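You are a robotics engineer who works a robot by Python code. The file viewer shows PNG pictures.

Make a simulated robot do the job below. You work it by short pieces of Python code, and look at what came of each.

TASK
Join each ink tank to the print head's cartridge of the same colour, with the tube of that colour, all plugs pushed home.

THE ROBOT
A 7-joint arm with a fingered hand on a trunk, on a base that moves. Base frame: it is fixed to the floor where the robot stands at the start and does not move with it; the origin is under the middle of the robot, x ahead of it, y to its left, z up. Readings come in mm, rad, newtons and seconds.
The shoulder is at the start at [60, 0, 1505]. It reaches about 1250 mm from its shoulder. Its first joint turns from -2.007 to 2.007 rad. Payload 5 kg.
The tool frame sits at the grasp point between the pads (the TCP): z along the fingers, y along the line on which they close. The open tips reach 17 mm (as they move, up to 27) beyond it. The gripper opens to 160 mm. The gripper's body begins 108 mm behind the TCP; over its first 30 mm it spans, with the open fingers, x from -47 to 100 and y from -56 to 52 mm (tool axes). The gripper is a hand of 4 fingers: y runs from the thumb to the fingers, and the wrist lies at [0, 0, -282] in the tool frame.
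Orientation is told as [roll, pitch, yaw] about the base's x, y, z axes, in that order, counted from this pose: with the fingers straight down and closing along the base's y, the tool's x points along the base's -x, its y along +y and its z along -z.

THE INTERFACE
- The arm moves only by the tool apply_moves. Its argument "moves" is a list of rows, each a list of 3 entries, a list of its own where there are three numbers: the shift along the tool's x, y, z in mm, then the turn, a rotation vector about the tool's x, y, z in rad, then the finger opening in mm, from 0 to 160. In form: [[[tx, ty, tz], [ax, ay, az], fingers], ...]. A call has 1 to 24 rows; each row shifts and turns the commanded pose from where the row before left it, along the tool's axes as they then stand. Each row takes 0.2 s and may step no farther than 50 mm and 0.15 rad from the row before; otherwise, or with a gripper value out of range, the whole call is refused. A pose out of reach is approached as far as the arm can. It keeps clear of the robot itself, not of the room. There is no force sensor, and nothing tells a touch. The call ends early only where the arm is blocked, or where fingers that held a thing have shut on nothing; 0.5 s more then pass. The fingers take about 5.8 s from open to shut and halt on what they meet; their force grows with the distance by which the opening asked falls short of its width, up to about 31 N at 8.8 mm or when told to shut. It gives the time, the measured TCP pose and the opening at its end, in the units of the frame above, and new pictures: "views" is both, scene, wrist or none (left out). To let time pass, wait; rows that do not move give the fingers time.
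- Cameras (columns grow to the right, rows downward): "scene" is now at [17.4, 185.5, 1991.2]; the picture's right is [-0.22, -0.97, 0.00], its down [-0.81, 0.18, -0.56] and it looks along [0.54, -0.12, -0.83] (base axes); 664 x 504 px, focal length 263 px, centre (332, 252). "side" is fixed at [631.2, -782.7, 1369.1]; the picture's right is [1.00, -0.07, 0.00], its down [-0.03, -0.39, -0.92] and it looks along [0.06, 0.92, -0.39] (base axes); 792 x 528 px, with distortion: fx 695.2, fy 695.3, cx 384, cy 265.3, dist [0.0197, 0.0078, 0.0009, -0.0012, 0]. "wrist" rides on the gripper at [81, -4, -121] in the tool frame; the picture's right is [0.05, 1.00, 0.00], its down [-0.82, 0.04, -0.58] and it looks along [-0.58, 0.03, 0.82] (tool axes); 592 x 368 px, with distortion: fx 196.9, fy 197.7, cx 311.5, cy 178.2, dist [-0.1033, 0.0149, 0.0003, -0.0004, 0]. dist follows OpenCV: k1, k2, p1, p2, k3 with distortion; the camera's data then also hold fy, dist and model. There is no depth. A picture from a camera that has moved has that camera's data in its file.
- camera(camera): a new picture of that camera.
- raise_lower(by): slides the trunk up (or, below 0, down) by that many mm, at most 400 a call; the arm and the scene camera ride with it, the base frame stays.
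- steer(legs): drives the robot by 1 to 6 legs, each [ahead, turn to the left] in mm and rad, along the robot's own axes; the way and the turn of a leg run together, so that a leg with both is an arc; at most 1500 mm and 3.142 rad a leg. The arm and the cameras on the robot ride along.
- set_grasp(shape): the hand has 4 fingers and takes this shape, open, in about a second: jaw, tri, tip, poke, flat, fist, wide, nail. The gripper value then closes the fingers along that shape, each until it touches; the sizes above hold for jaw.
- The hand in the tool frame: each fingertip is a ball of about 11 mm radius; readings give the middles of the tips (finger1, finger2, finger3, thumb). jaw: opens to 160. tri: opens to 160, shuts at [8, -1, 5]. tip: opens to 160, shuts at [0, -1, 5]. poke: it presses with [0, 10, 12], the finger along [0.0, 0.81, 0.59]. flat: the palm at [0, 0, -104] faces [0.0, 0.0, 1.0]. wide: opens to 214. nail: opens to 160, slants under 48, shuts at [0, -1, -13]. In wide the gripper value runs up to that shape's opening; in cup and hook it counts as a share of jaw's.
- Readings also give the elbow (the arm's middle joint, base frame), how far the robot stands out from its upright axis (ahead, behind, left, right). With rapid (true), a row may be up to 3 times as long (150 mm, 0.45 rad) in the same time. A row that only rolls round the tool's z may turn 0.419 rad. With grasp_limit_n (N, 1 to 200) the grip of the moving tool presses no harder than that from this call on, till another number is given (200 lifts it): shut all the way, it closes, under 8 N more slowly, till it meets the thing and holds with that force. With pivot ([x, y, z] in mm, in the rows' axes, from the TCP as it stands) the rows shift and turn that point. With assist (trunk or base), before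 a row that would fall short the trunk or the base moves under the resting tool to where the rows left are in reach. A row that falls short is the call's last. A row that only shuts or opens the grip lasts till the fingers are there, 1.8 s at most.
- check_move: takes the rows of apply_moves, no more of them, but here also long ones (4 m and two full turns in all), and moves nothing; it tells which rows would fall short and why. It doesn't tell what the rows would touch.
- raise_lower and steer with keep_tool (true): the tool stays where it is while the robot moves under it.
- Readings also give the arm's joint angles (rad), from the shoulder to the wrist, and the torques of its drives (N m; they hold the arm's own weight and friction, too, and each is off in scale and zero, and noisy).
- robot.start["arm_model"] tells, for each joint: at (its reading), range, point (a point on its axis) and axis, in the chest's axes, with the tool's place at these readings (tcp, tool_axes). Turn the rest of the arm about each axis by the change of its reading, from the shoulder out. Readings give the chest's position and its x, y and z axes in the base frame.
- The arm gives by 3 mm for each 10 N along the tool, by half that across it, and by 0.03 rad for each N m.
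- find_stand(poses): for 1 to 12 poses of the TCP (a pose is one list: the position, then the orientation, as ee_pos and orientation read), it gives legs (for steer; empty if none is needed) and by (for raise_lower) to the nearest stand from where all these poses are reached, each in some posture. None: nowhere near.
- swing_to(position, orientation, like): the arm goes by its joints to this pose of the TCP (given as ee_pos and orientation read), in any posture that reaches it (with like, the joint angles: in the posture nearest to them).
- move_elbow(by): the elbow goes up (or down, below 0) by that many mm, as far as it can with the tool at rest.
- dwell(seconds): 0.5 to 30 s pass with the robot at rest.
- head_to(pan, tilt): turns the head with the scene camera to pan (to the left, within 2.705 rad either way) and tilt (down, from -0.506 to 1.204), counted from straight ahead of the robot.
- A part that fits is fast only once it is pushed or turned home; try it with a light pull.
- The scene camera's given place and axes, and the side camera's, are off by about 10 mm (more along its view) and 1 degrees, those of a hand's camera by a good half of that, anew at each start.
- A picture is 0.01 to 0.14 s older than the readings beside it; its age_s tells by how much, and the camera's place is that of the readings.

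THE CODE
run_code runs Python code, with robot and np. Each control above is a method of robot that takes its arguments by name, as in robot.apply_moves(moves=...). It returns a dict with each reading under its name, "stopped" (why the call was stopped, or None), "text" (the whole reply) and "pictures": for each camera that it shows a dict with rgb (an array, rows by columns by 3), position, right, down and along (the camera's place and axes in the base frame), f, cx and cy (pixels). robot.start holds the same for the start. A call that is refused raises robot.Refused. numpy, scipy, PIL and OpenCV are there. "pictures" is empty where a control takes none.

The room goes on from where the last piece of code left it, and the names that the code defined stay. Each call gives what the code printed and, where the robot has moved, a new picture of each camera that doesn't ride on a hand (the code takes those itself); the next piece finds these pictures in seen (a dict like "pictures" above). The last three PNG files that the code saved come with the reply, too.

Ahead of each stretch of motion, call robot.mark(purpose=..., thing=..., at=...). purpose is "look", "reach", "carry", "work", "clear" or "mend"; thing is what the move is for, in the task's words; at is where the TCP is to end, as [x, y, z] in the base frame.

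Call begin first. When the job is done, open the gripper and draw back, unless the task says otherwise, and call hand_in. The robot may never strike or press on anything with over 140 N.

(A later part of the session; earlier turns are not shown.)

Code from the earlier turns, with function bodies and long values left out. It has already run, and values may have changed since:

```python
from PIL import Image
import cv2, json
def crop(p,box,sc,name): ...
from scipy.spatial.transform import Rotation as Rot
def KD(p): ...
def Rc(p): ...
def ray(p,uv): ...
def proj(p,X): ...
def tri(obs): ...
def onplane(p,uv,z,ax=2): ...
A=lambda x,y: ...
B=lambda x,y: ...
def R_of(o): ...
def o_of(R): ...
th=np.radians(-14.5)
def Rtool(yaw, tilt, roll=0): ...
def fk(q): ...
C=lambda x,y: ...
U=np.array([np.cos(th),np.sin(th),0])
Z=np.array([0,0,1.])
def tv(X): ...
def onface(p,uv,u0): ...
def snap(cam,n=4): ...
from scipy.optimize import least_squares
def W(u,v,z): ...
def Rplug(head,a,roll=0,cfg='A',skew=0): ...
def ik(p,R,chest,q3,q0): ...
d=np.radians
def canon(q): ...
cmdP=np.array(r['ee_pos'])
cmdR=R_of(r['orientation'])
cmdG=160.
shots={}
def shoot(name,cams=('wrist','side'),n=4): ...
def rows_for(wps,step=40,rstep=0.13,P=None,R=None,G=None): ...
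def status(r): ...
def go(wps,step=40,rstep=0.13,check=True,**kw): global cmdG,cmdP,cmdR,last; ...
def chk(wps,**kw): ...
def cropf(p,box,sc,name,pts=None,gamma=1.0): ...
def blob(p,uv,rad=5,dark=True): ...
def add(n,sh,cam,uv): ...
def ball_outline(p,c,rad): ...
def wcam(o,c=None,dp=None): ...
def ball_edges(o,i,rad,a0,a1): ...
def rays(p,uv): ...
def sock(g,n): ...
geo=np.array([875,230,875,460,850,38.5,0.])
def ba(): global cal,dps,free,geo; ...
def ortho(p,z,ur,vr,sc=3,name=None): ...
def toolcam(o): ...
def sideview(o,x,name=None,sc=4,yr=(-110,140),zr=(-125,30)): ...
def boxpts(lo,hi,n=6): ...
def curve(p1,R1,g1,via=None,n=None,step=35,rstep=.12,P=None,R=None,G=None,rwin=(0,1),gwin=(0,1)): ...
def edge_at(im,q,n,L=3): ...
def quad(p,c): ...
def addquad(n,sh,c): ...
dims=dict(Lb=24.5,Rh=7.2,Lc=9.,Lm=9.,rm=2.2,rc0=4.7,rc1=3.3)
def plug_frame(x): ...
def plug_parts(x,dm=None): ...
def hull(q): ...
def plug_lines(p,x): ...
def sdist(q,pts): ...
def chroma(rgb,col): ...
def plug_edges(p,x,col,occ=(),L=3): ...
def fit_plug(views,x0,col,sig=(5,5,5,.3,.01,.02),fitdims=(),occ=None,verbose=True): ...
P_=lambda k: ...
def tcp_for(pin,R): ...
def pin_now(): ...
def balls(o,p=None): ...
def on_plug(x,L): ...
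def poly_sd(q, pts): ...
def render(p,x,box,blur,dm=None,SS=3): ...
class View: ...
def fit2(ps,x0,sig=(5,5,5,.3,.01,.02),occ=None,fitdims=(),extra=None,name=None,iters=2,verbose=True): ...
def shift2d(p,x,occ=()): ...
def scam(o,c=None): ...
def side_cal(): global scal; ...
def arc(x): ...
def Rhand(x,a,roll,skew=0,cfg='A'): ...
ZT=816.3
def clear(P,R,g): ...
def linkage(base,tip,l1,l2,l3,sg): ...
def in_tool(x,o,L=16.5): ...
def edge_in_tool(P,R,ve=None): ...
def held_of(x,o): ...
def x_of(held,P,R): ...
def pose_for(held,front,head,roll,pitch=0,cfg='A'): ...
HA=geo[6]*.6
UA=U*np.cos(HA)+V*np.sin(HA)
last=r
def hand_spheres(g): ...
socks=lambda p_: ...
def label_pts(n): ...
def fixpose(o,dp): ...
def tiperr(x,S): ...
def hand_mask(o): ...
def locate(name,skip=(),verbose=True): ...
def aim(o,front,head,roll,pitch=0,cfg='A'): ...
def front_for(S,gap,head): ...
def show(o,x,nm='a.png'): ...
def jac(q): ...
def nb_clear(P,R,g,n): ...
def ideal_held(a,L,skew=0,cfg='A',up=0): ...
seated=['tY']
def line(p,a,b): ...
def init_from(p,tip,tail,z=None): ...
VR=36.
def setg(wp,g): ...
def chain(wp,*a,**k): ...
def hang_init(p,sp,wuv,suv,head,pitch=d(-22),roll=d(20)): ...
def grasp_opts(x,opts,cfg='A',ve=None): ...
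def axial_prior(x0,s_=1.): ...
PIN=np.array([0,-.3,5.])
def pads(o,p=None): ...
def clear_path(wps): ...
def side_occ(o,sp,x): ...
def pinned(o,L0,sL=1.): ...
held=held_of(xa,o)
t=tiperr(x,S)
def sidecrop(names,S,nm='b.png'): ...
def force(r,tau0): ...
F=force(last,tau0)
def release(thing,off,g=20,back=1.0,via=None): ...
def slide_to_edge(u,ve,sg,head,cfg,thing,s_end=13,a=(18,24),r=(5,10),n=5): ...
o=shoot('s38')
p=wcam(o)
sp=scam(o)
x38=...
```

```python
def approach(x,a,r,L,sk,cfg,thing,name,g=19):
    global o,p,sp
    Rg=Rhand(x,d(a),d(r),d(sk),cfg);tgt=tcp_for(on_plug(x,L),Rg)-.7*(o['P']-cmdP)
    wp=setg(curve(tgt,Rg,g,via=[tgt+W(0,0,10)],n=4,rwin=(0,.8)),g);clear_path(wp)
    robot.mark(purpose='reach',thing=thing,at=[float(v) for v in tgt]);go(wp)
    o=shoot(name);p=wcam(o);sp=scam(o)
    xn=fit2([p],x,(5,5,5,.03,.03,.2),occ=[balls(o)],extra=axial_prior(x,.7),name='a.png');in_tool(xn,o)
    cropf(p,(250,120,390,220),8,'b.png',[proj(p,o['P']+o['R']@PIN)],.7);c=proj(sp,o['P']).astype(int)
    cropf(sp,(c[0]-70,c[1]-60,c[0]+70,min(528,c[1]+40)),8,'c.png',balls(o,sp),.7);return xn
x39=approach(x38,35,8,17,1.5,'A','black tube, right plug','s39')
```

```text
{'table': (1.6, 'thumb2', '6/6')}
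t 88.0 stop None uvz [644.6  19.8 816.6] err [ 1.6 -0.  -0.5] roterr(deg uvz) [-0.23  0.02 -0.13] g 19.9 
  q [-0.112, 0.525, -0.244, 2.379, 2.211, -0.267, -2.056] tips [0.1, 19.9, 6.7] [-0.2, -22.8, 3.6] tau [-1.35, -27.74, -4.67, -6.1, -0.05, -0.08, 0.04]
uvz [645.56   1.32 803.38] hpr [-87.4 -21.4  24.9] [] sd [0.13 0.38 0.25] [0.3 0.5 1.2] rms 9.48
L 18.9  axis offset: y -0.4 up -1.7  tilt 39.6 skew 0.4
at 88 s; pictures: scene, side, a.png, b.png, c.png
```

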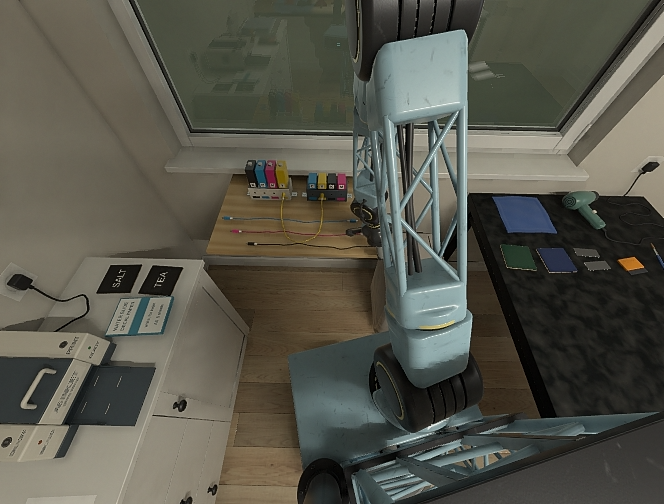

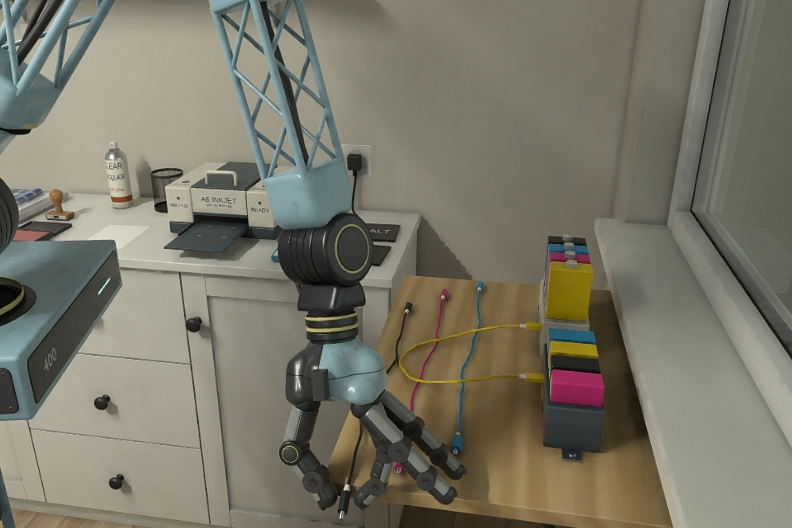

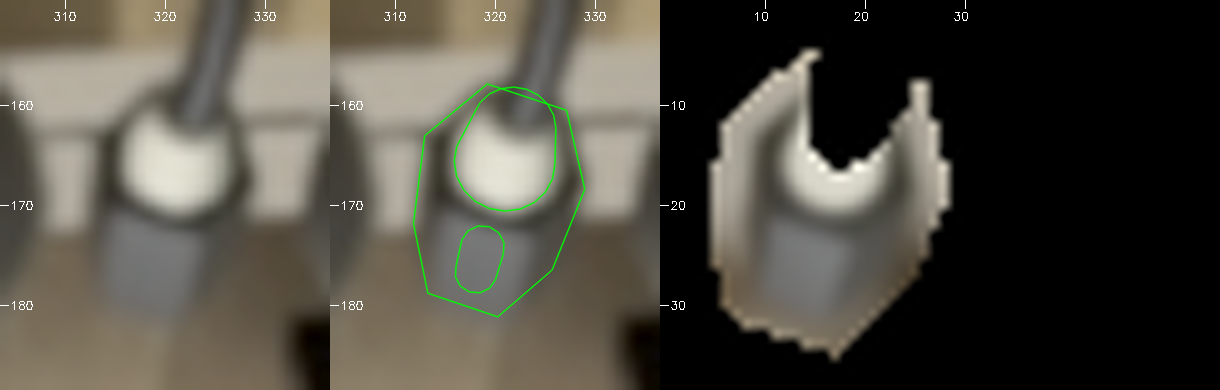

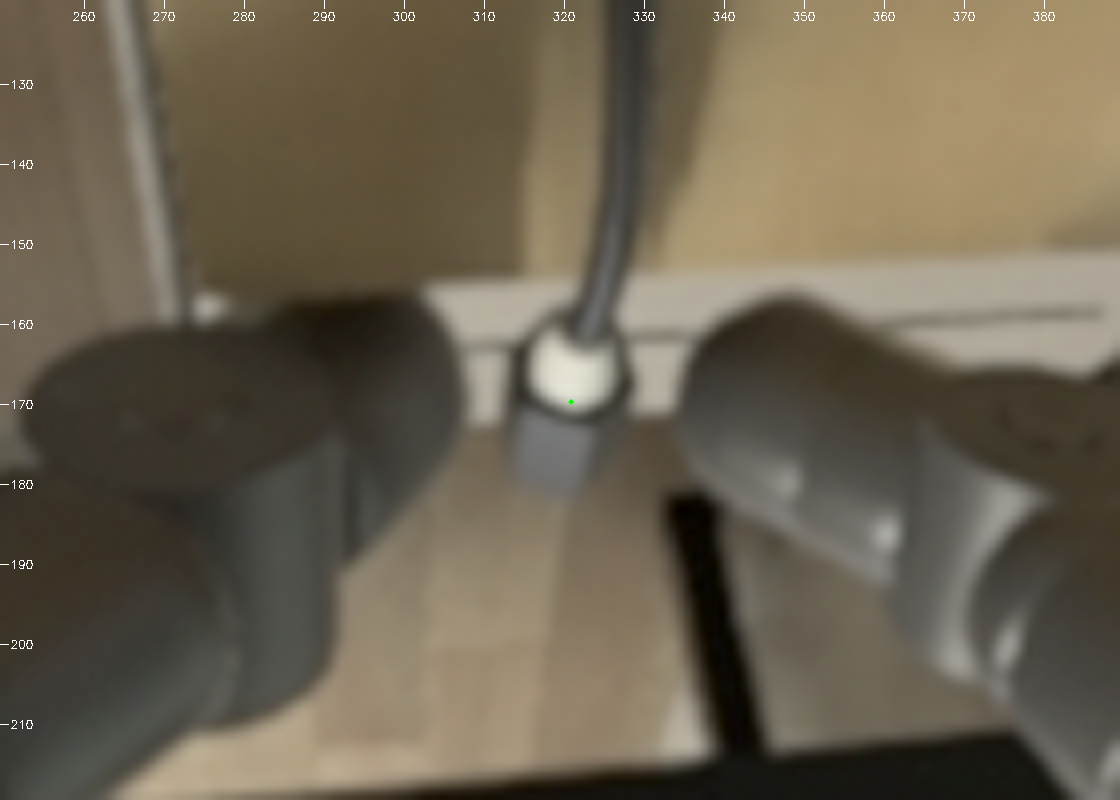

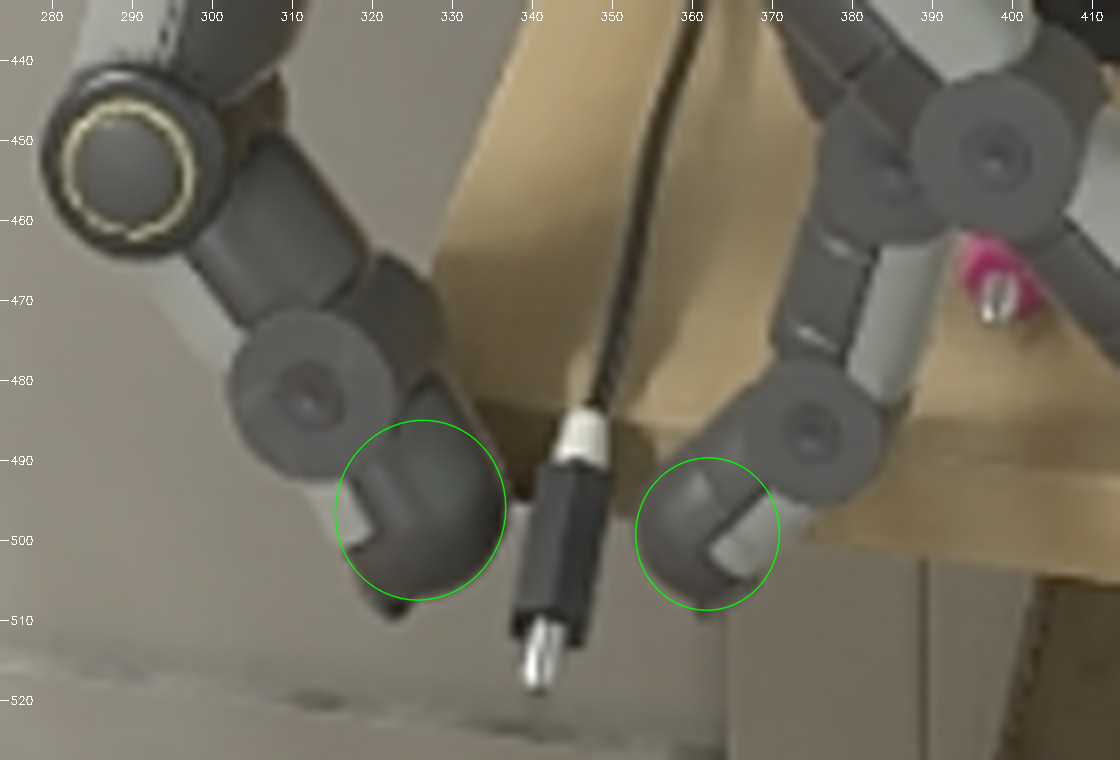

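```python
def pinch(x,name,prev,dz=0,dy=0,L0=18):
    global o,p,sp,held
    t_=cmdP+dz*Z+dy*cmdR[:,1]
    go(([(t_,None,cmdG-3)] if dz or dy else [])+[(t_,None,0)])
    o=shoot(name);p=wcam(o);sp=scam(o)
    xn=fit2([p],x_of(held_of(x,shots[prev]),o['P'],o['R']),(5,5,5,.05,.05,.3),occ=[pads(o)],extra=pinned(o,L0,.5),name='a.png');in_tool(xn,o);held=held_of(xn,o)
    c=proj(sp,o['P']).astype(int);cropf(sp,(c[0]-70,c[1]-60,c[0]+70,min(528,c[1]+40)),8,'c.png',plug_lines(sp,xn),.7);return xn
x40=pinch(x39,'s40','s39',dz=-.9,L0=17.5)
S=sock(geo,'hK')
Pp,Rp=pose_for(held,S-UA*21,HA,d(36))
wp=setg(curve(Pp,Rp,0,via=[cmdP+W(20,-5,80),W(775,70,945),W(805,200,910)],rwin=(.05,.9),step=28,rstep=.135),0)
clear_path(wp);chk(wp)
```

```text
t 89.3 stop None uvz [645.2  19.6 815.7] err [ 2.2 -0.3 -0.5] roterr(deg uvz) [-0.29 -0.03 -0.23] g 12.9 
  q [-0.113, 0.529, -0.246, 2.379, 2.21, -0.264, -2.053] tips [-0.1, 13.2, 4.8] [0.3, -16.4, 2.0] tau [-1.26, -26.95, -5.08, -6.45, -0.04, -0.18, 0.1]
uvz [653.74   3.67 802.11] hpr [-72.9 -24.6  69.9] [] sd [0.19 0.4  0.33] [0.4 0.7 2.3] rms 22.5
L 18.3  axis offset: y 3.0 up -2.2  tilt 45.6 skew -12.1
{'head': (24.7, 'fing2', '49/49'), 'carts': (7.7, 'idle-', '49/49'), 'table': (-4.9, 'idle+', '1/49'), 'hY': (16.6, 'fing2', '49/49')}
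16 rows
every row is in reach
fingertips at the last pose, as now bent (base frame): [[881.0, 94.0, 912.0], [864.0, 3.0, 863.0], [913.0, 51.0, 940.0], [850.0, -18.0, 848.0]]
at 89 s; pictures: scene, side, a.png, c.png
```

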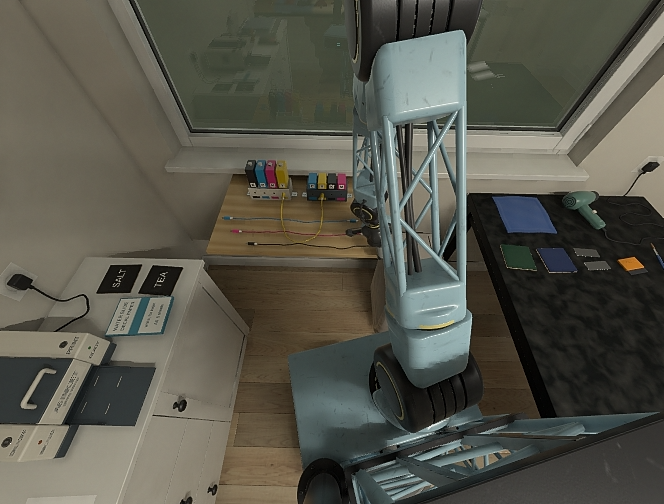

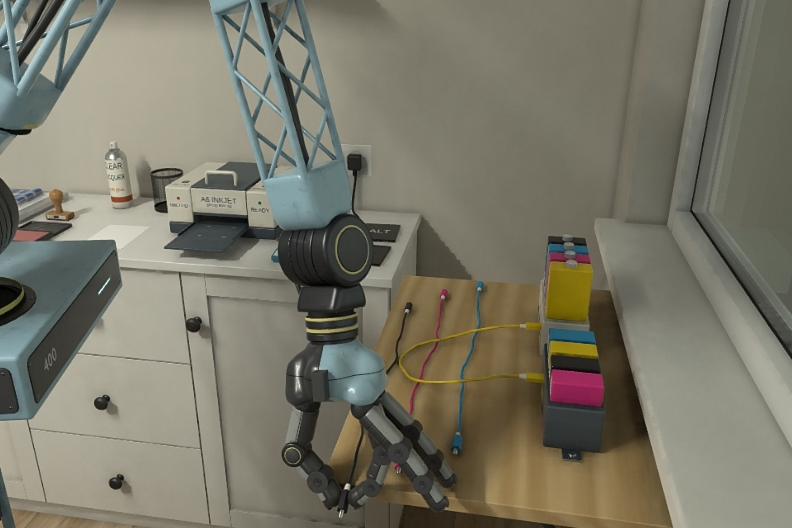

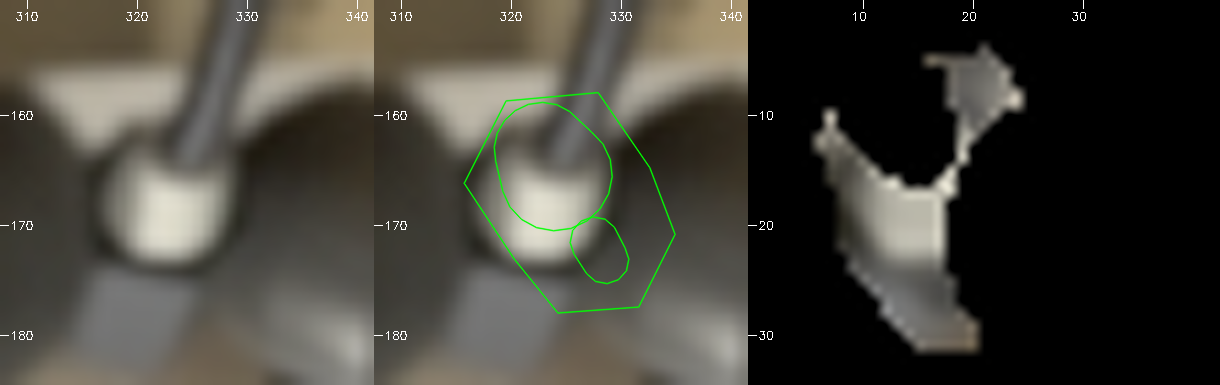

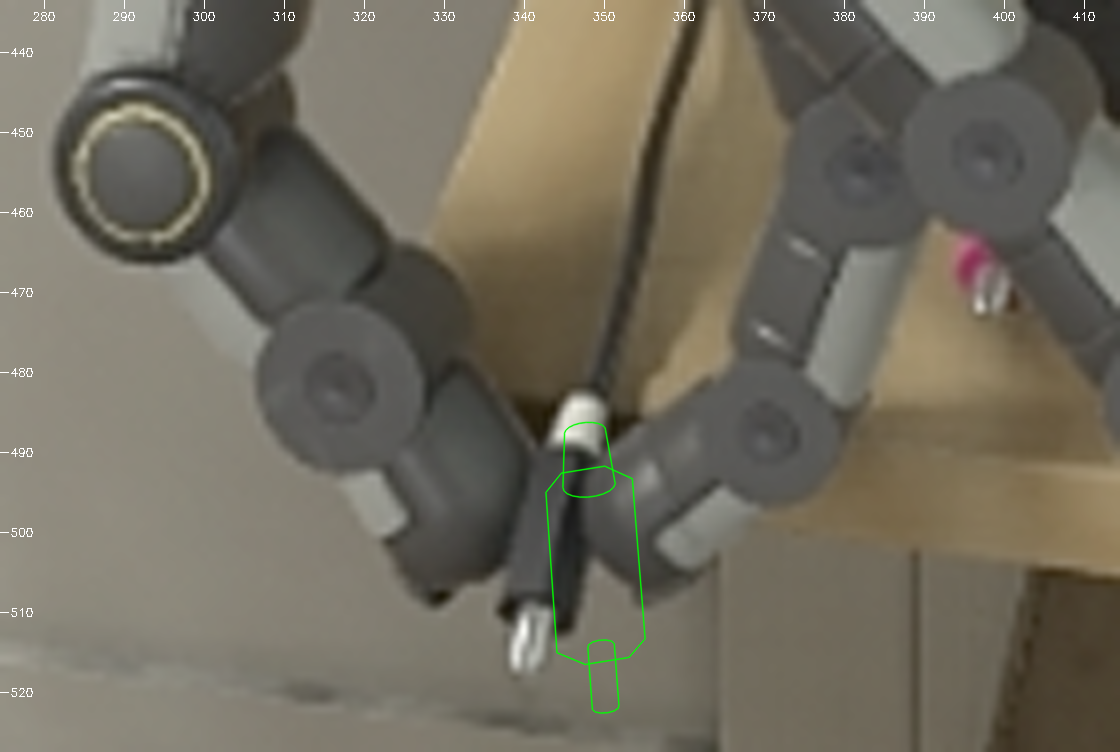

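```python
def feat(n):
    if n=='tip': return np.array([dims['Lm'],0,0])
    if n=='tail': return np.array([-dims['Lb']-dims['Lc'],0,0])
    if n=='front': return np.zeros(3)
    if n=='rear': return np.array([-dims['Lb'],0,0])
    a=np.radians(float(n[1:]));return np.array([0 if n[0]=='f' else -dims['Lb'],dims['Rh']*np.cos(a),dims['Rh']*np.sin(a)])
def fit_pts(x0,ob,sig=(5,5,5,.2,.2,.3),extra=None):
    x0=np.array(x0,float)
    def f(x):
        c,R=plug_frame(x);return np.concatenate([(proj(p_,c+R@feat(n))-uv)/.4 for p_,n,uv in ob]+[(x-x0)/np.array(sig)]+([np.atleast_1d(extra(x))] if extra else []))
    r_=least_squares(f,x0,x_scale='jac');print('uvz',r_.x[:3].round(2),'hpr',np.degrees(r_.x[3:]).round(1),'res',(r_.fun[:2*len(ob)]*.4).round(1));return r_.x
x40=fit_pts(x39,[(p,'r120',(316.8,174)),(p,'r60',(325.2,175)),(p,'f120',(314,182.3)),(p,'f60',(321.5,183.5)),(p,'tail',(323.2,164.8)),(sp,'tip',(340,516)),(sp,'tail',(347.6,484.7))]);in_tool(x40,o)
held=held_of(x40,o);show(o,x40) if False else None
Image.fromarray(np.hstack([cropf(p,(300,150,340,195),12,None,plug_lines(p,x40),.6),cropf(sp,(325,478,365,523),12,None,plug_lines(sp,x40),.6)])).save('a.png')
Pp,Rp=pose_for(held,S-UA*21,HA,d(36))
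wp=setg(curve(Pp,Rp,0,via=[cmdP+W(15,-5,80),W(775,70,945),W(805,200,910)],rwin=(.05,.9),step=28,rstep=.135),0)
clear_path(wp);chk(wp);print(clear(Pp+UA*21,Rp,0))
```

```text
uvz [644.88   3.97 807.25] hpr [-90.1 -20.3  11.3] res [-0.2  0.4  0.2  0.4 -0.2  0.3 -0.2 -0.  -0.  -0.9  0.3  0.8  0.3 -0.7]
L 14.5  axis offset: y -0.5 up 1.5  tilt 38.2 skew 2.7
{'head': (22.5, 'thumb2', '53/53'), 'carts': (18.1, 'idle-', '53/53'), 'table': (-5.2, 'idle+', '1/53'), 'hY': (11.5, 'fing2', '53/53')}
20 rows
every row is in reach
fingertips at the last pose, as now bent (base frame): [[855.0, 100.0, 911.0], [866.0, 8.0, 862.0], [895.0, 67.0, 941.0], [859.0, -16.0, 847.0]]
{'tankholder': (84.1, 'idle+'), 'tanks': (89.9, 'idle+'), 'head': (1.5, 'thumb2'), 'carts': (8.5, 'idle-'), 'sill': (105.8, 'idle-'), 'window': (213.3, 'idle-'), 'table': (16.3, 'thumb2')}
at 89 s; pictures: scene, side, a.png
```

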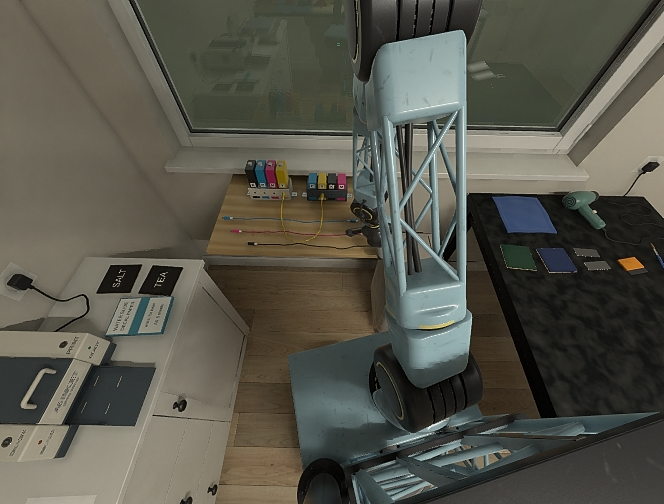

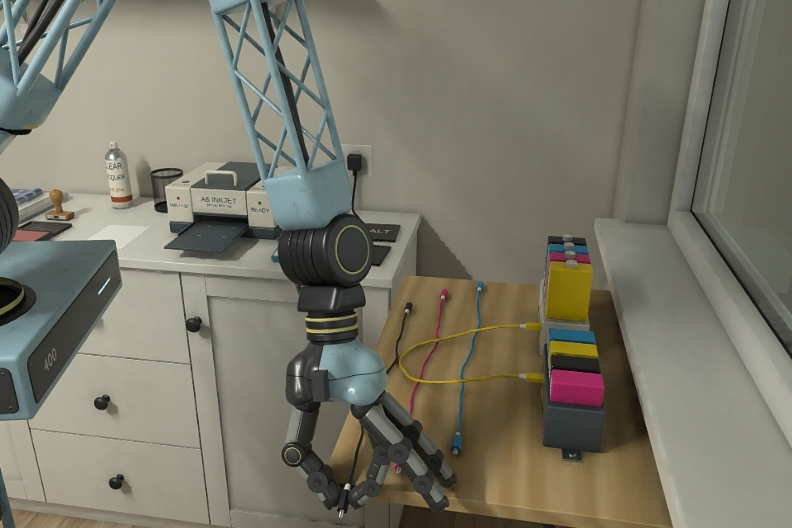

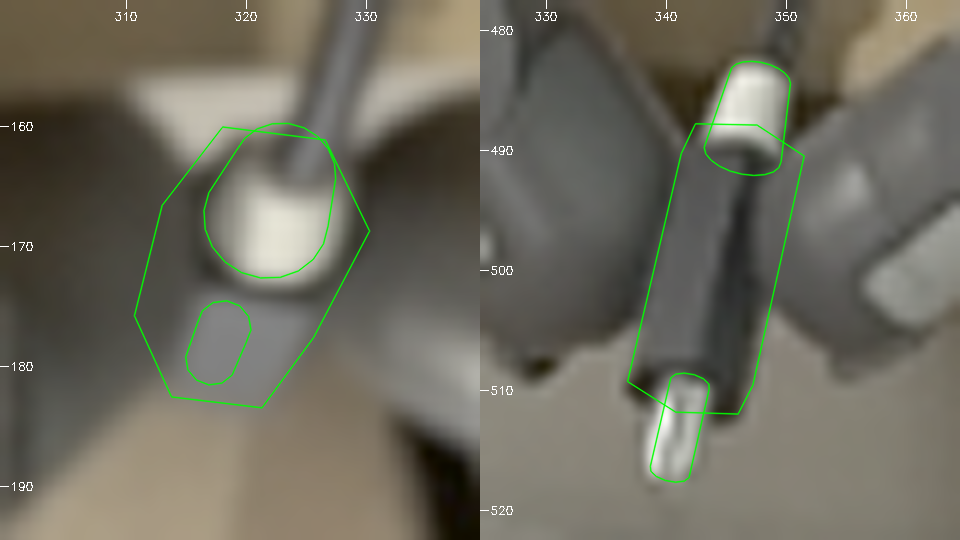

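```python
robot.mark(purpose='carry',thing='black tube, right plug to the black cartridge',at=[float(x) for x in Pp+UA*21])
go(wp);tau0=np.array(last['joint torques'])
shoot('s41');o=locate('s41',skip=seated+['hK']);p=wcam(o);sp=scam(o);x=x_of(held,o['P'],o['R']);tiperr(x,S);show(o,x)
cropf(p,(0,0,592,368),2,'b.png',socks(p),.7);
```

```text
t 94.4 stop None uvz [834.7 211.9 856.4] err [ 2.1  1.5 -1.3] roterr(deg uvz) [-0.16 -0.35  0.26] g 12.8 
  q [-0.742, 1.189, -1.143, 2.253, 2.4, 1.405, -2.894] tips [-0.8, 13.4, 5.3] [0.8, -15.2, 1.8] tau [-1.59, -33.54, -17.49, -3.21, 1.62, 1.33, 0.15]
located ['tC', 'tK', 'LtK', 'hC', 'LhK', 'LhM'] dp [-0.64 -1.04  0.43] [0.19 0.02 0.07] rms 0.41
tip-socket [-10.6    0.64  -0.7 ] front-socket [-19.5    0.63  -0.75] head,pitch [0.  0.3]
at 94 s; pictures: scene, side, a.png, b.png
```

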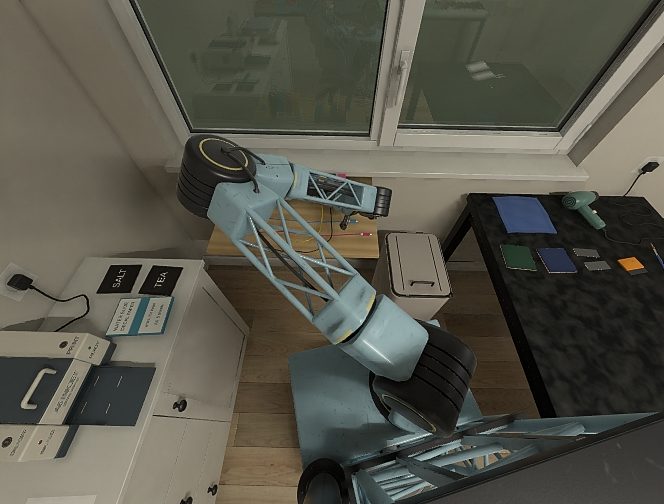

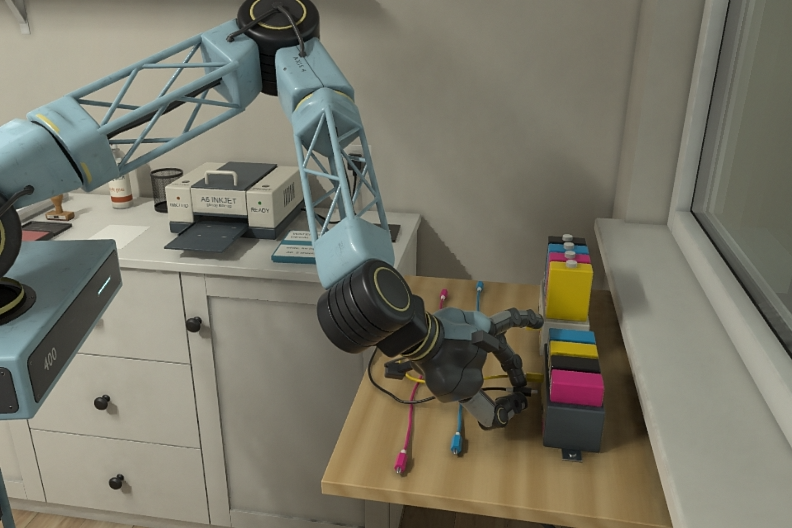

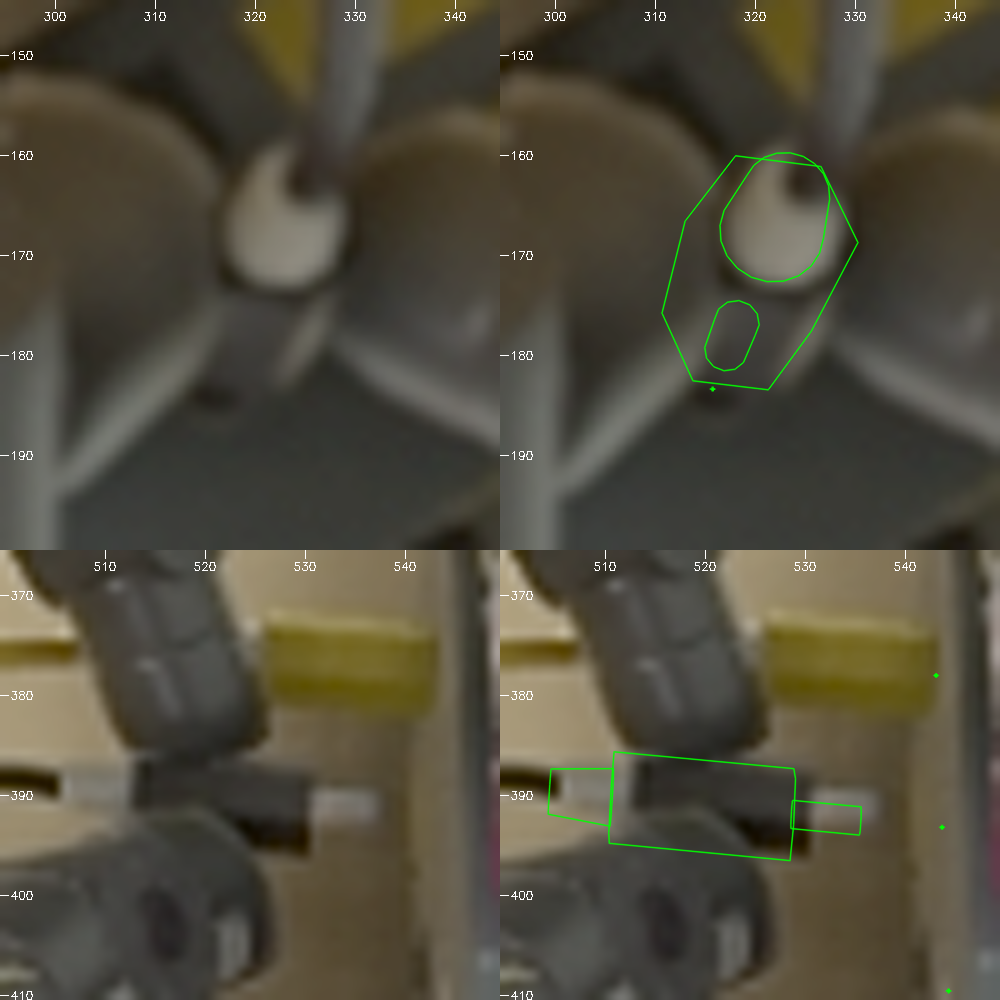

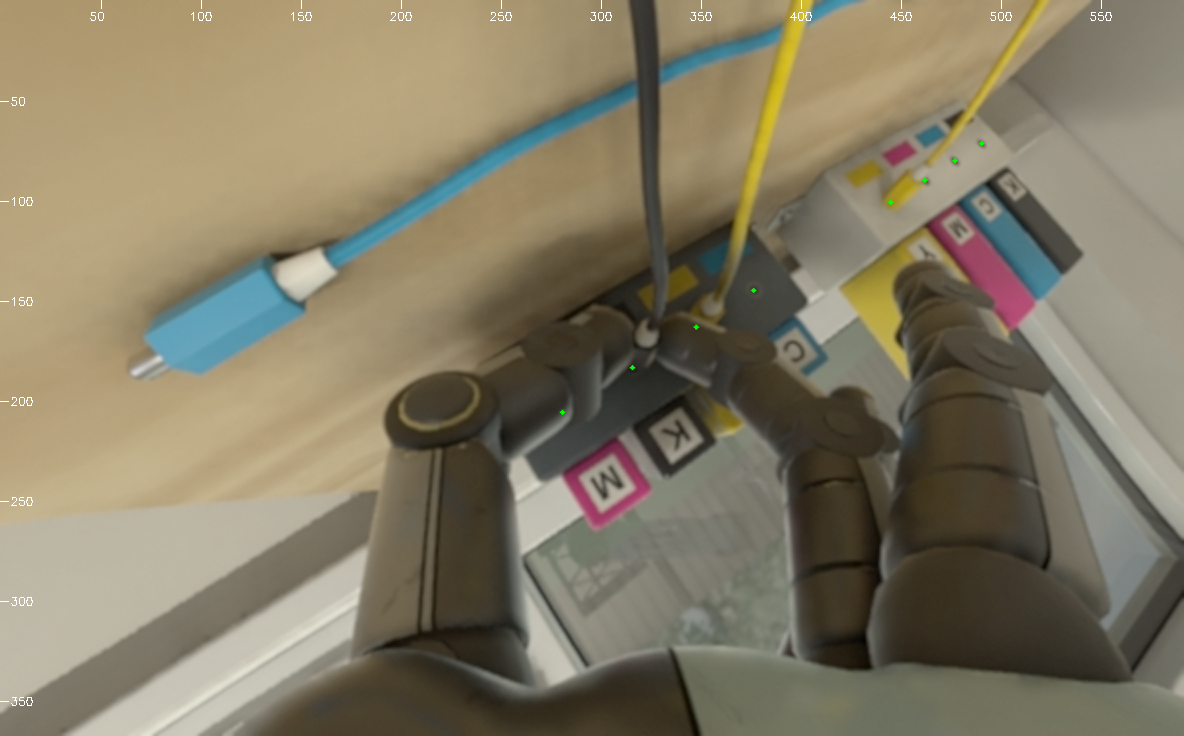

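```python
def add_shot(sh,labels,holes,o_):
    p_=wcam(o_)
    for n in labels: addquad('L'+n,sh,proj(p_,label_pts(n)))
    for n in holes: add(n,sh,'wrist',blob(p_,proj(p_,sock(geo,n)),4))
o19=locate('s19',skip=('tY',));o36=locate('s36',skip=seated);o26=locate('s26',skip=('tY',))
add_shot('s19',['hM'],[],o19);add_shot('s26',['hY','hK','hM'],['tM','tC','tK','hC','hY','hK','hM'],o26);add_shot('s36',[],['tM','tC','tK','hC','hM'],o36);add_shot('s41',['hK','hM'],['hC','tC','tK'],o)
ba();S=sock(geo,'hK')
o=locate('s41',skip=seated+['hK']);p=wcam(o);sp=scam(o);x=x_of(held,o['P'],o['R'])
xa=fit_pts(x,[(p,'r60',(325.7,174.3)),(p,'f60',(321.7,183)),(p,'r120',(317.3,174.3)),(p,'tail',(324.5,163)),(p,'rear',(323,167.8)),(sp,'tip',(537,391.4)),(sp,'tail',(505.7,388.8)),(sp,'front',(530.5,390.9))]);in_tool(xa,o);tiperr(xa,S)
xb=fit2([p,sp],xa,(.5,.5,.5,.02,.02,.1),occ=[pads(o),side_occ(o,sp,xa)],name='b.png',iters=1);in_tool(xb,o);tiperr(xb,S)
show(o,xa)
```

```text
located ['LtY', 'tK', 'hC', 'hY', 'LhY', 'hK', 'LhK', 'hM', 'LhM'] dp [-0.66 -0.44  0.83] [0.12 0.07 0.27] rms 0.2
located ['tM', 'tC', 'tK', 'hC', 'hM'] dp [-0.78 -0.92  0.88] [ 0.06 -0.    0.05] rms 0.1
located ['tM', 'tC', 'tK', 'hC', 'hY', 'LhY', 'hK', 'LhK', 'hM', 'LhM'] dp [ 0.08 -0.57  0.25] [0.12 0.04 0.24] rms 0.16
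LhM s19 0.5
LhY s26 0.2
LhK s26 0.2
LhM s26 0.4
LhK s41 0.3
LhM s41 0.2
s1 rms 0.08 dp [-0.15  0.55  0.01] [ 0.02 -0.    0.03]
s18 rms 0.14 dp [-0.28  0.46 -0.78] [0.01 0.05 0.02]
s19 rms 0.1 dp [-0.13 -0.05  0.57] [ 0.04 -0.01  0.02]
s2 rms 0.1 dp [ 0.09  0.37 -0.13] [-0.03  0.01  0.01]
s26 rms 0.09 dp [ 0.28 -0.03 -0.06] [ 0.03 -0.02  0.03]
s3 rms 0.1 dp [ 0.41 -0.52 -0.15] [ 0.   -0.    0.01]
s36 rms 0.09 dp [-0.11 -0.27  0.26] [ 0.02 -0.01  0.01]
s41 rms 0.07 dp [-0.12 -0.24  0.36] [ 0.07 -0.03  0.02]
s7 rms 0.08 dp [ 0.01 -0.26 -0.07] [ 0.02  0.01 -0.02]
 ball s0 1 21 -0.23 0.73
 ball s0 3 18 0.6 0.39
 ball s2 1 18 -0.22 1.02
 ball s2 3 17 -0.04 0.29
 ball s3 1 20 0.43 0.18
 ball s3 3 17 -0.32 0.61
cal [ 2.742 -5.838 -1.114  0.01  -0.013  0.005] +- [0.263 0.226 0.21  0.001 0.002 0.001]
geo [871.168 230.889 872.417 461.054 855.141  38.043  -0.006] +- [0.407 0.232 0.252 0.204 0.194 0.065 0.002]
located ['tC', 'tK', 'LtK', 'hC', 'LhK', 'LhM'] dp [-0.23 -0.24  0.38] [ 0.07  0.01 -0.02] rms 0.4
uvz [853.62 213.88 854.63] hpr [-0.   1.  42.7] res [ 0.4  0.8  0.4  0.4  0.2 -0.7 -0.2  0.4 -0.2 -0.5 -0.   0.4  0.3  0.3 -0.3  0.3]
L 16.0  axis offset: y 0.5 up 0.7  tilt 37.7 skew 2.3
tip-socket [-8.54  2.01 -0.36] front-socket [-17.44   2.02  -0.51] head,pitch [-0.  1.]
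uvz [853.86 213.81 855.11] hpr [ 0.4  0.8 48.9] [] sd [0.13 0.23 0.16] [0.6 0.4 2.9] rms 6.2
L 16.3  axis offset: y 0.6 up 1.2  tilt 38.1 skew 2.0
tip-socket [-8.3   2.01  0.09] front-socket [-17.2    1.94  -0.03] head,pitch [0.4 0.8]
at 94 s; pictures: b.png, a.png
```

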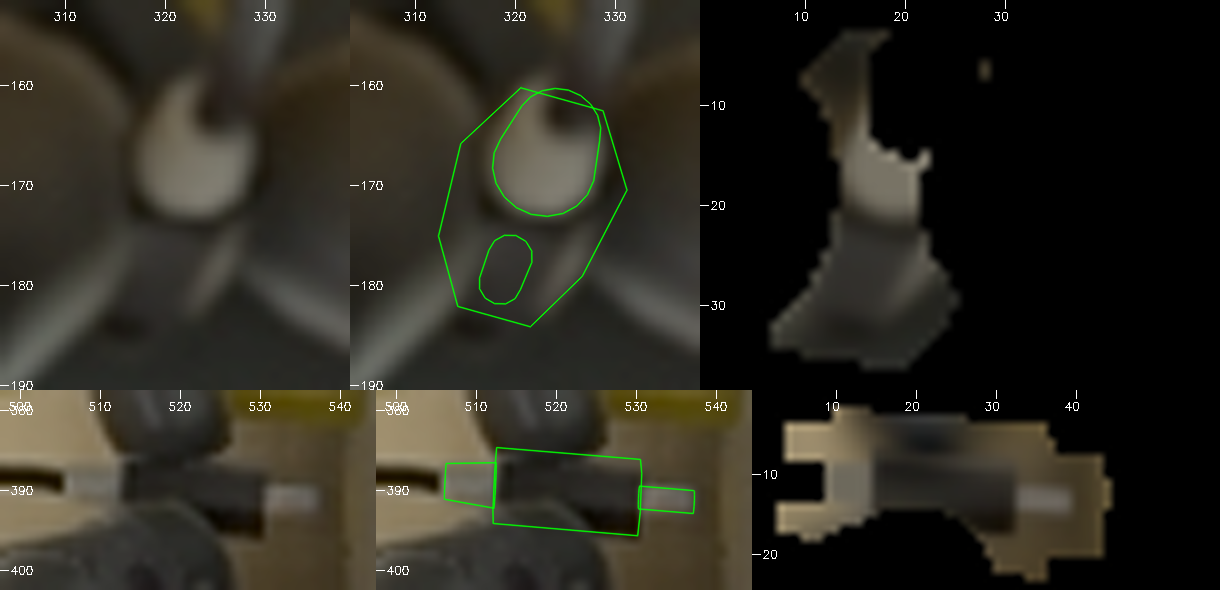

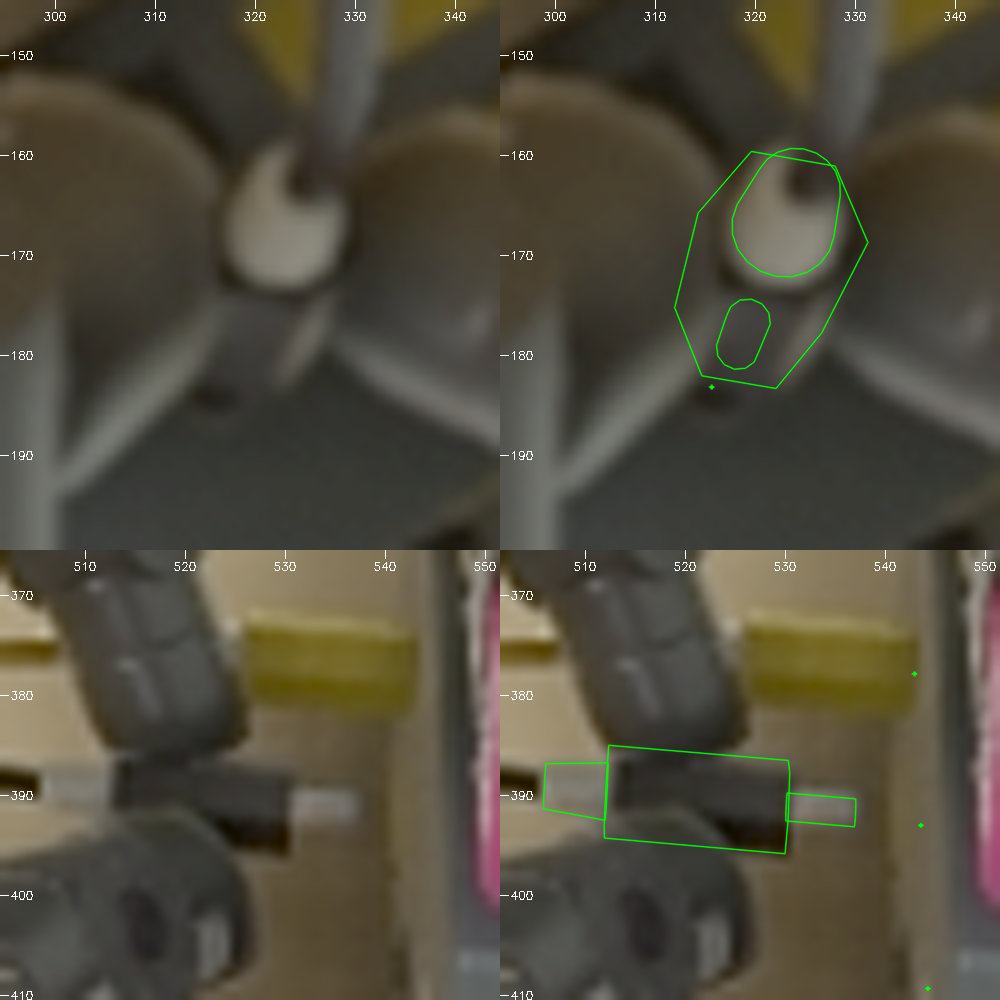

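```python
held=held_of(.7*xb+.3*xa,o)
def mouth(n,roll,name,cfg='A',hd=None,gap=2):
    global o,p,sp,x,tau0,t
    S=sock(geo,n);hd=HA if hd is None else hd
    P1,R1=aim(o,front_for(S,gap,hd),hd,d(roll),0,cfg);print(tv(P1-cmdP))
    go(setg(curve(P1,R1,0,n=3),0));tau0=np.array(last['joint torques'])
    shoot(name);o=locate(name,skip=seated+[n]);p=wcam(o);sp=scam(o);x=x_of(held,o['P'],o['R']);t=tiperr(x,S);show(o,x)
    Ph=o['P']+UA*(dims['Lm']-t[0]);print({k:v for k,v in clear(Ph,o['R'],0).items() if v[0]<10},{k:nb_clear(Ph,o['R'],0,k) for k in seated},last['fingertips'])
mouth('hK',35,'s42')
```

```text
[ 6.378 -1.671  0.494]
t 95.2 stop None uvz [840.7 211.  857.2] err [ 1.8  2.2 -1. ] roterr(deg uvz) [-0.12 -0.26  0.32] g 12.8 
  q [-0.742, 1.183, -1.154, 2.234, 2.374, 1.377, -2.869] tips [-0.8, 13.4, 5.3] [0.8, -15.2, 1.8] tau [-1.7, -33.49, -17.39, -3.08, 1.5, 1.12, 0.15]
located ['tC', 'LtC', 'tK', 'hC', 'LhC', 'LhK', 'LhM'] dp [ 0.61 -1.12  0.89] [0.21 0.06 0.16] rms 0.42
tip-socket [-1.53 -0.01  0.76] front-socket [-10.43   0.     0.78] head,pitch [-0.1 -0.1]
{'head': (3.5, 'thumb2'), 'carts': (7.7, 'idle-')} {'tY': (96.8, 'idle+'), 'hY': (9.9, 'fing2')} [[30.2, 100.0, 3.3], [-0.8, 13.4, 5.3], [-30.6, 95.0, 4.3], [0.8, -15.2, 1.8]]
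at 95 s; pictures: scene, side, a.png
```

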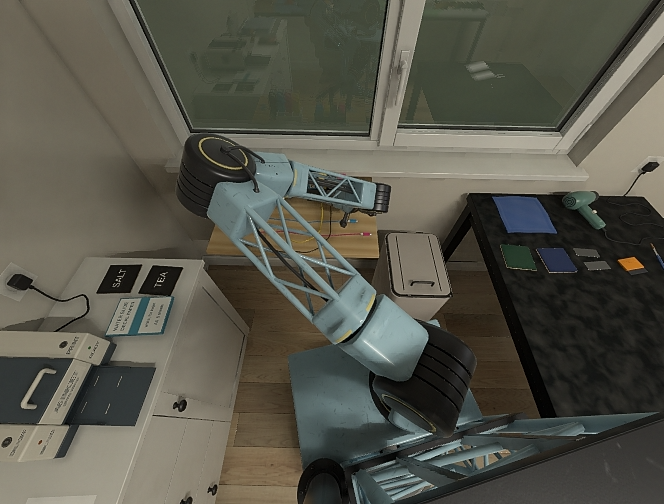

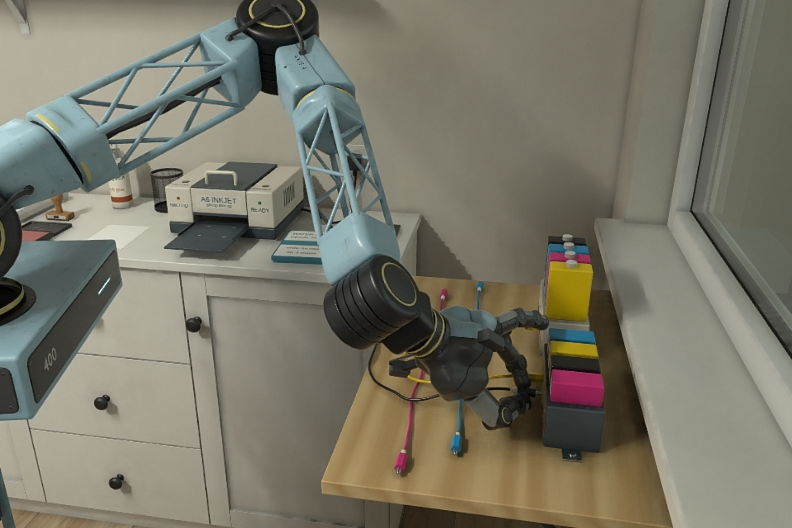

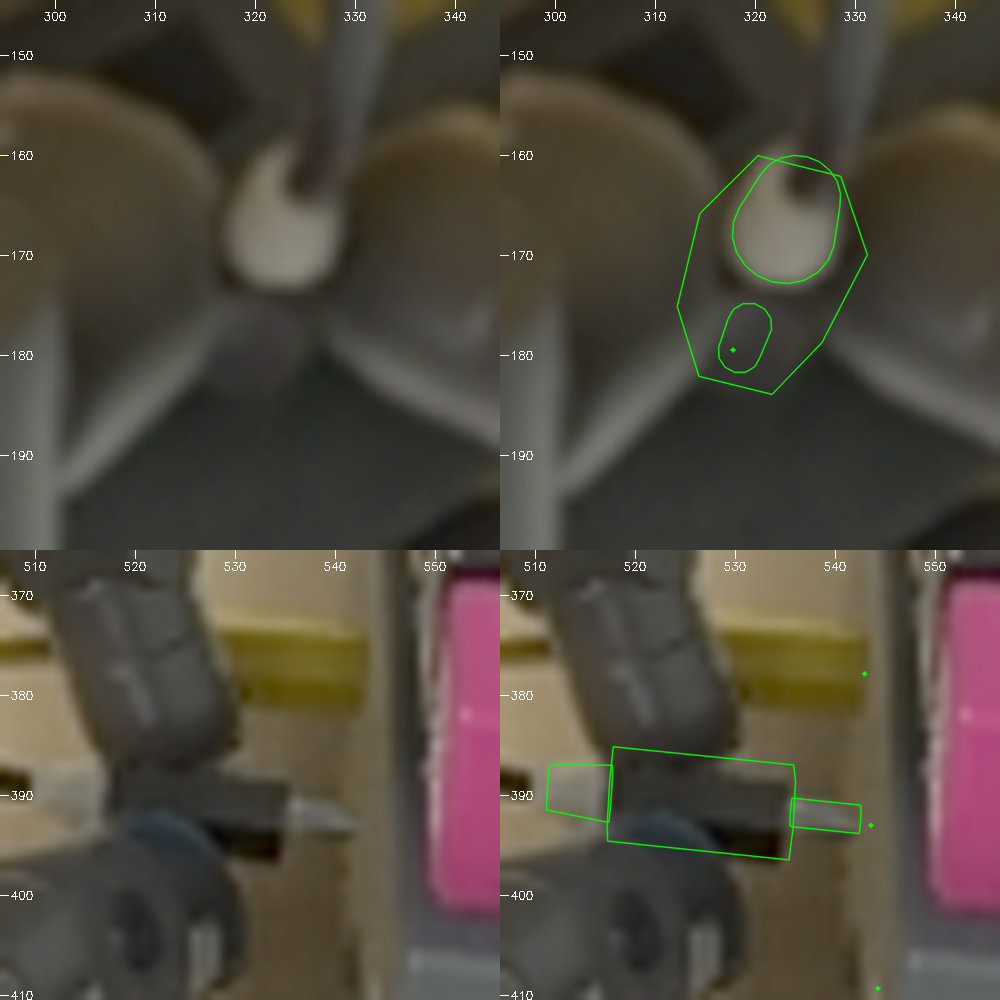

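```python
def locate(name,skip=(),verbose=True):
    o=dict(shots[name]);m=cv2.distanceTransform(1-hand_mask(o),cv2.DIST_L2,3);dp=np.zeros(6)
    def ok(uv,mg):
        uv=np.atleast_2d(uv);return all(6<u<585 and 6<v<330 and m[int(v),int(u)]>mg for u,v in uv)
    for it in range(2):
        p=wcam(o,dp=dp);F={}
        for n in ('tY','tM','tC','tK','hC','hY','hK','hM'):
            c=sock(geo,n);dv=c-p['position'];D=np.linalg.norm(dv)
            if dv@p['along']<.45*D or dv@U<.22*D: continue
            uv=proj(p,c);rad=int(np.clip(900/(dv@p['along']),4,10))
            if n not in skip and ok(uv,rad+1) and rad<uv[0]<590-rad and rad<uv[1]:
                q=blob(p,uv,rad)
                if np.linalg.norm(q-uv)<(4 if it==0 else 1): F[n]=(c[None],q[None])
            L=label_pts(n);uv=proj(p,L)
            if ok(uv,3):
                q=quad(p,uv)
                if np.abs(q-uv).max()<(5 if it==0 else 1.3): F['L'+n]=(L,q)
        if not F: print('no marks');return o
        while True:
            X=np.vstack([v[0] for v in F.values()]);Q=np.vstack([v[1] for v in F.values()])
            r_=least_squares(lambda z:np.r_[(np.atleast_2d(proj(wcam(o,dp=z),X))-Q).ravel()/.2,z[:3]/1.,z[3:]/.002],dp,x_scale='jac',loss='soft_l1');dp=r_.x
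            e={k:np.linalg.norm(np.atleast_2d(proj(wcam(o,dp=dp),v[0]))-v[1],axis=1).max() for k,v in F.items()};k=max(e,key=e.get)
            if e[k]<.5 or len(F)<3: break
            del F[k]
    if verbose: print('located',list(F),'dp',tv(dp[:3]).round(2),np.degrees(tv(dp[3:])).round(2),'rms',round(.2*np.sqrt(np.mean(r_.fun[:-6]**2)),2))
    fixpose(o,dp);return o
o=locate('s42',skip=seated+['hK']);t=tiperr(x_of(held,o['P'],o['R']),S)
def push(n,name,thing,over=5.,yaw=0,fix=None):
    global o,x,F
    S=sock(geo,n);robot.mark(purpose='work',thing=thing,at=[float(v) for v in cmdP+UA*(dims['Lm']-t[0])])
    Pa=cmdP+UA*max(0,-t[0]-.3)+(W(0,-t[1],-t[2])*.8 if fix is None else fix)
    R1=Rot.from_euler('z',d(yaw)).as_matrix()@cmdR;Pe=tcp_for(Pa+cmdR@PIN+UA*(dims['Lm']+.3+over),R1)
    go([(Pa,None,0),(Pe,R1,0,2.4)]);F=force(last,tau0)
    shoot(name);o=locate(name,skip=seated+[n]);x=x_of(held,o['P'],o['R']);tiperr(x,S);show(o,x);sidecrop([name],S)
push('hK','s43','black tube, push the plug into the black cartridge',fix=W(0,0,-.5))
```

```text
located ['tC', 'tK', 'hC', 'LhK', 'LhM'] dp [ 0.27 -1.1   0.86] [0.2  0.01 0.12] rms 0.12
tip-socket [-1.87 -0.01  0.75] front-socket [-10.77   0.01   0.76] head,pitch [-0.1 -0.1]
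t 96.9 stop None uvz [852.5 210.6 857.1] err [-2.2  1.8 -0.6] roterr(deg uvz) [0.1  0.01 0.15] g 12.7 
  q [-0.73, 1.187, -1.15, 2.204, 2.365, 1.363, -2.85] tips [-0.8, 13.4, 5.3] [0.8, -15.2, 1.8] tau [1.72, -35.27, -20.72, -7.15, 3.96, -0.13, 0.14]
force on world uvz [11.9 -1.5 -0.1]
located ['tC', 'tK', 'hC', 'LhC', 'LhK', 'LhM'] dp [ 0.37 -0.26  0.09] [0.04 0.03 0.18] rms 0.14
tip-socket [10.02  0.32 -0.27] front-socket [ 1.12  0.36 -0.21] head,pitch [-0.2 -0.4]
at 97 s; pictures: scene, side, a.png, b.png
```

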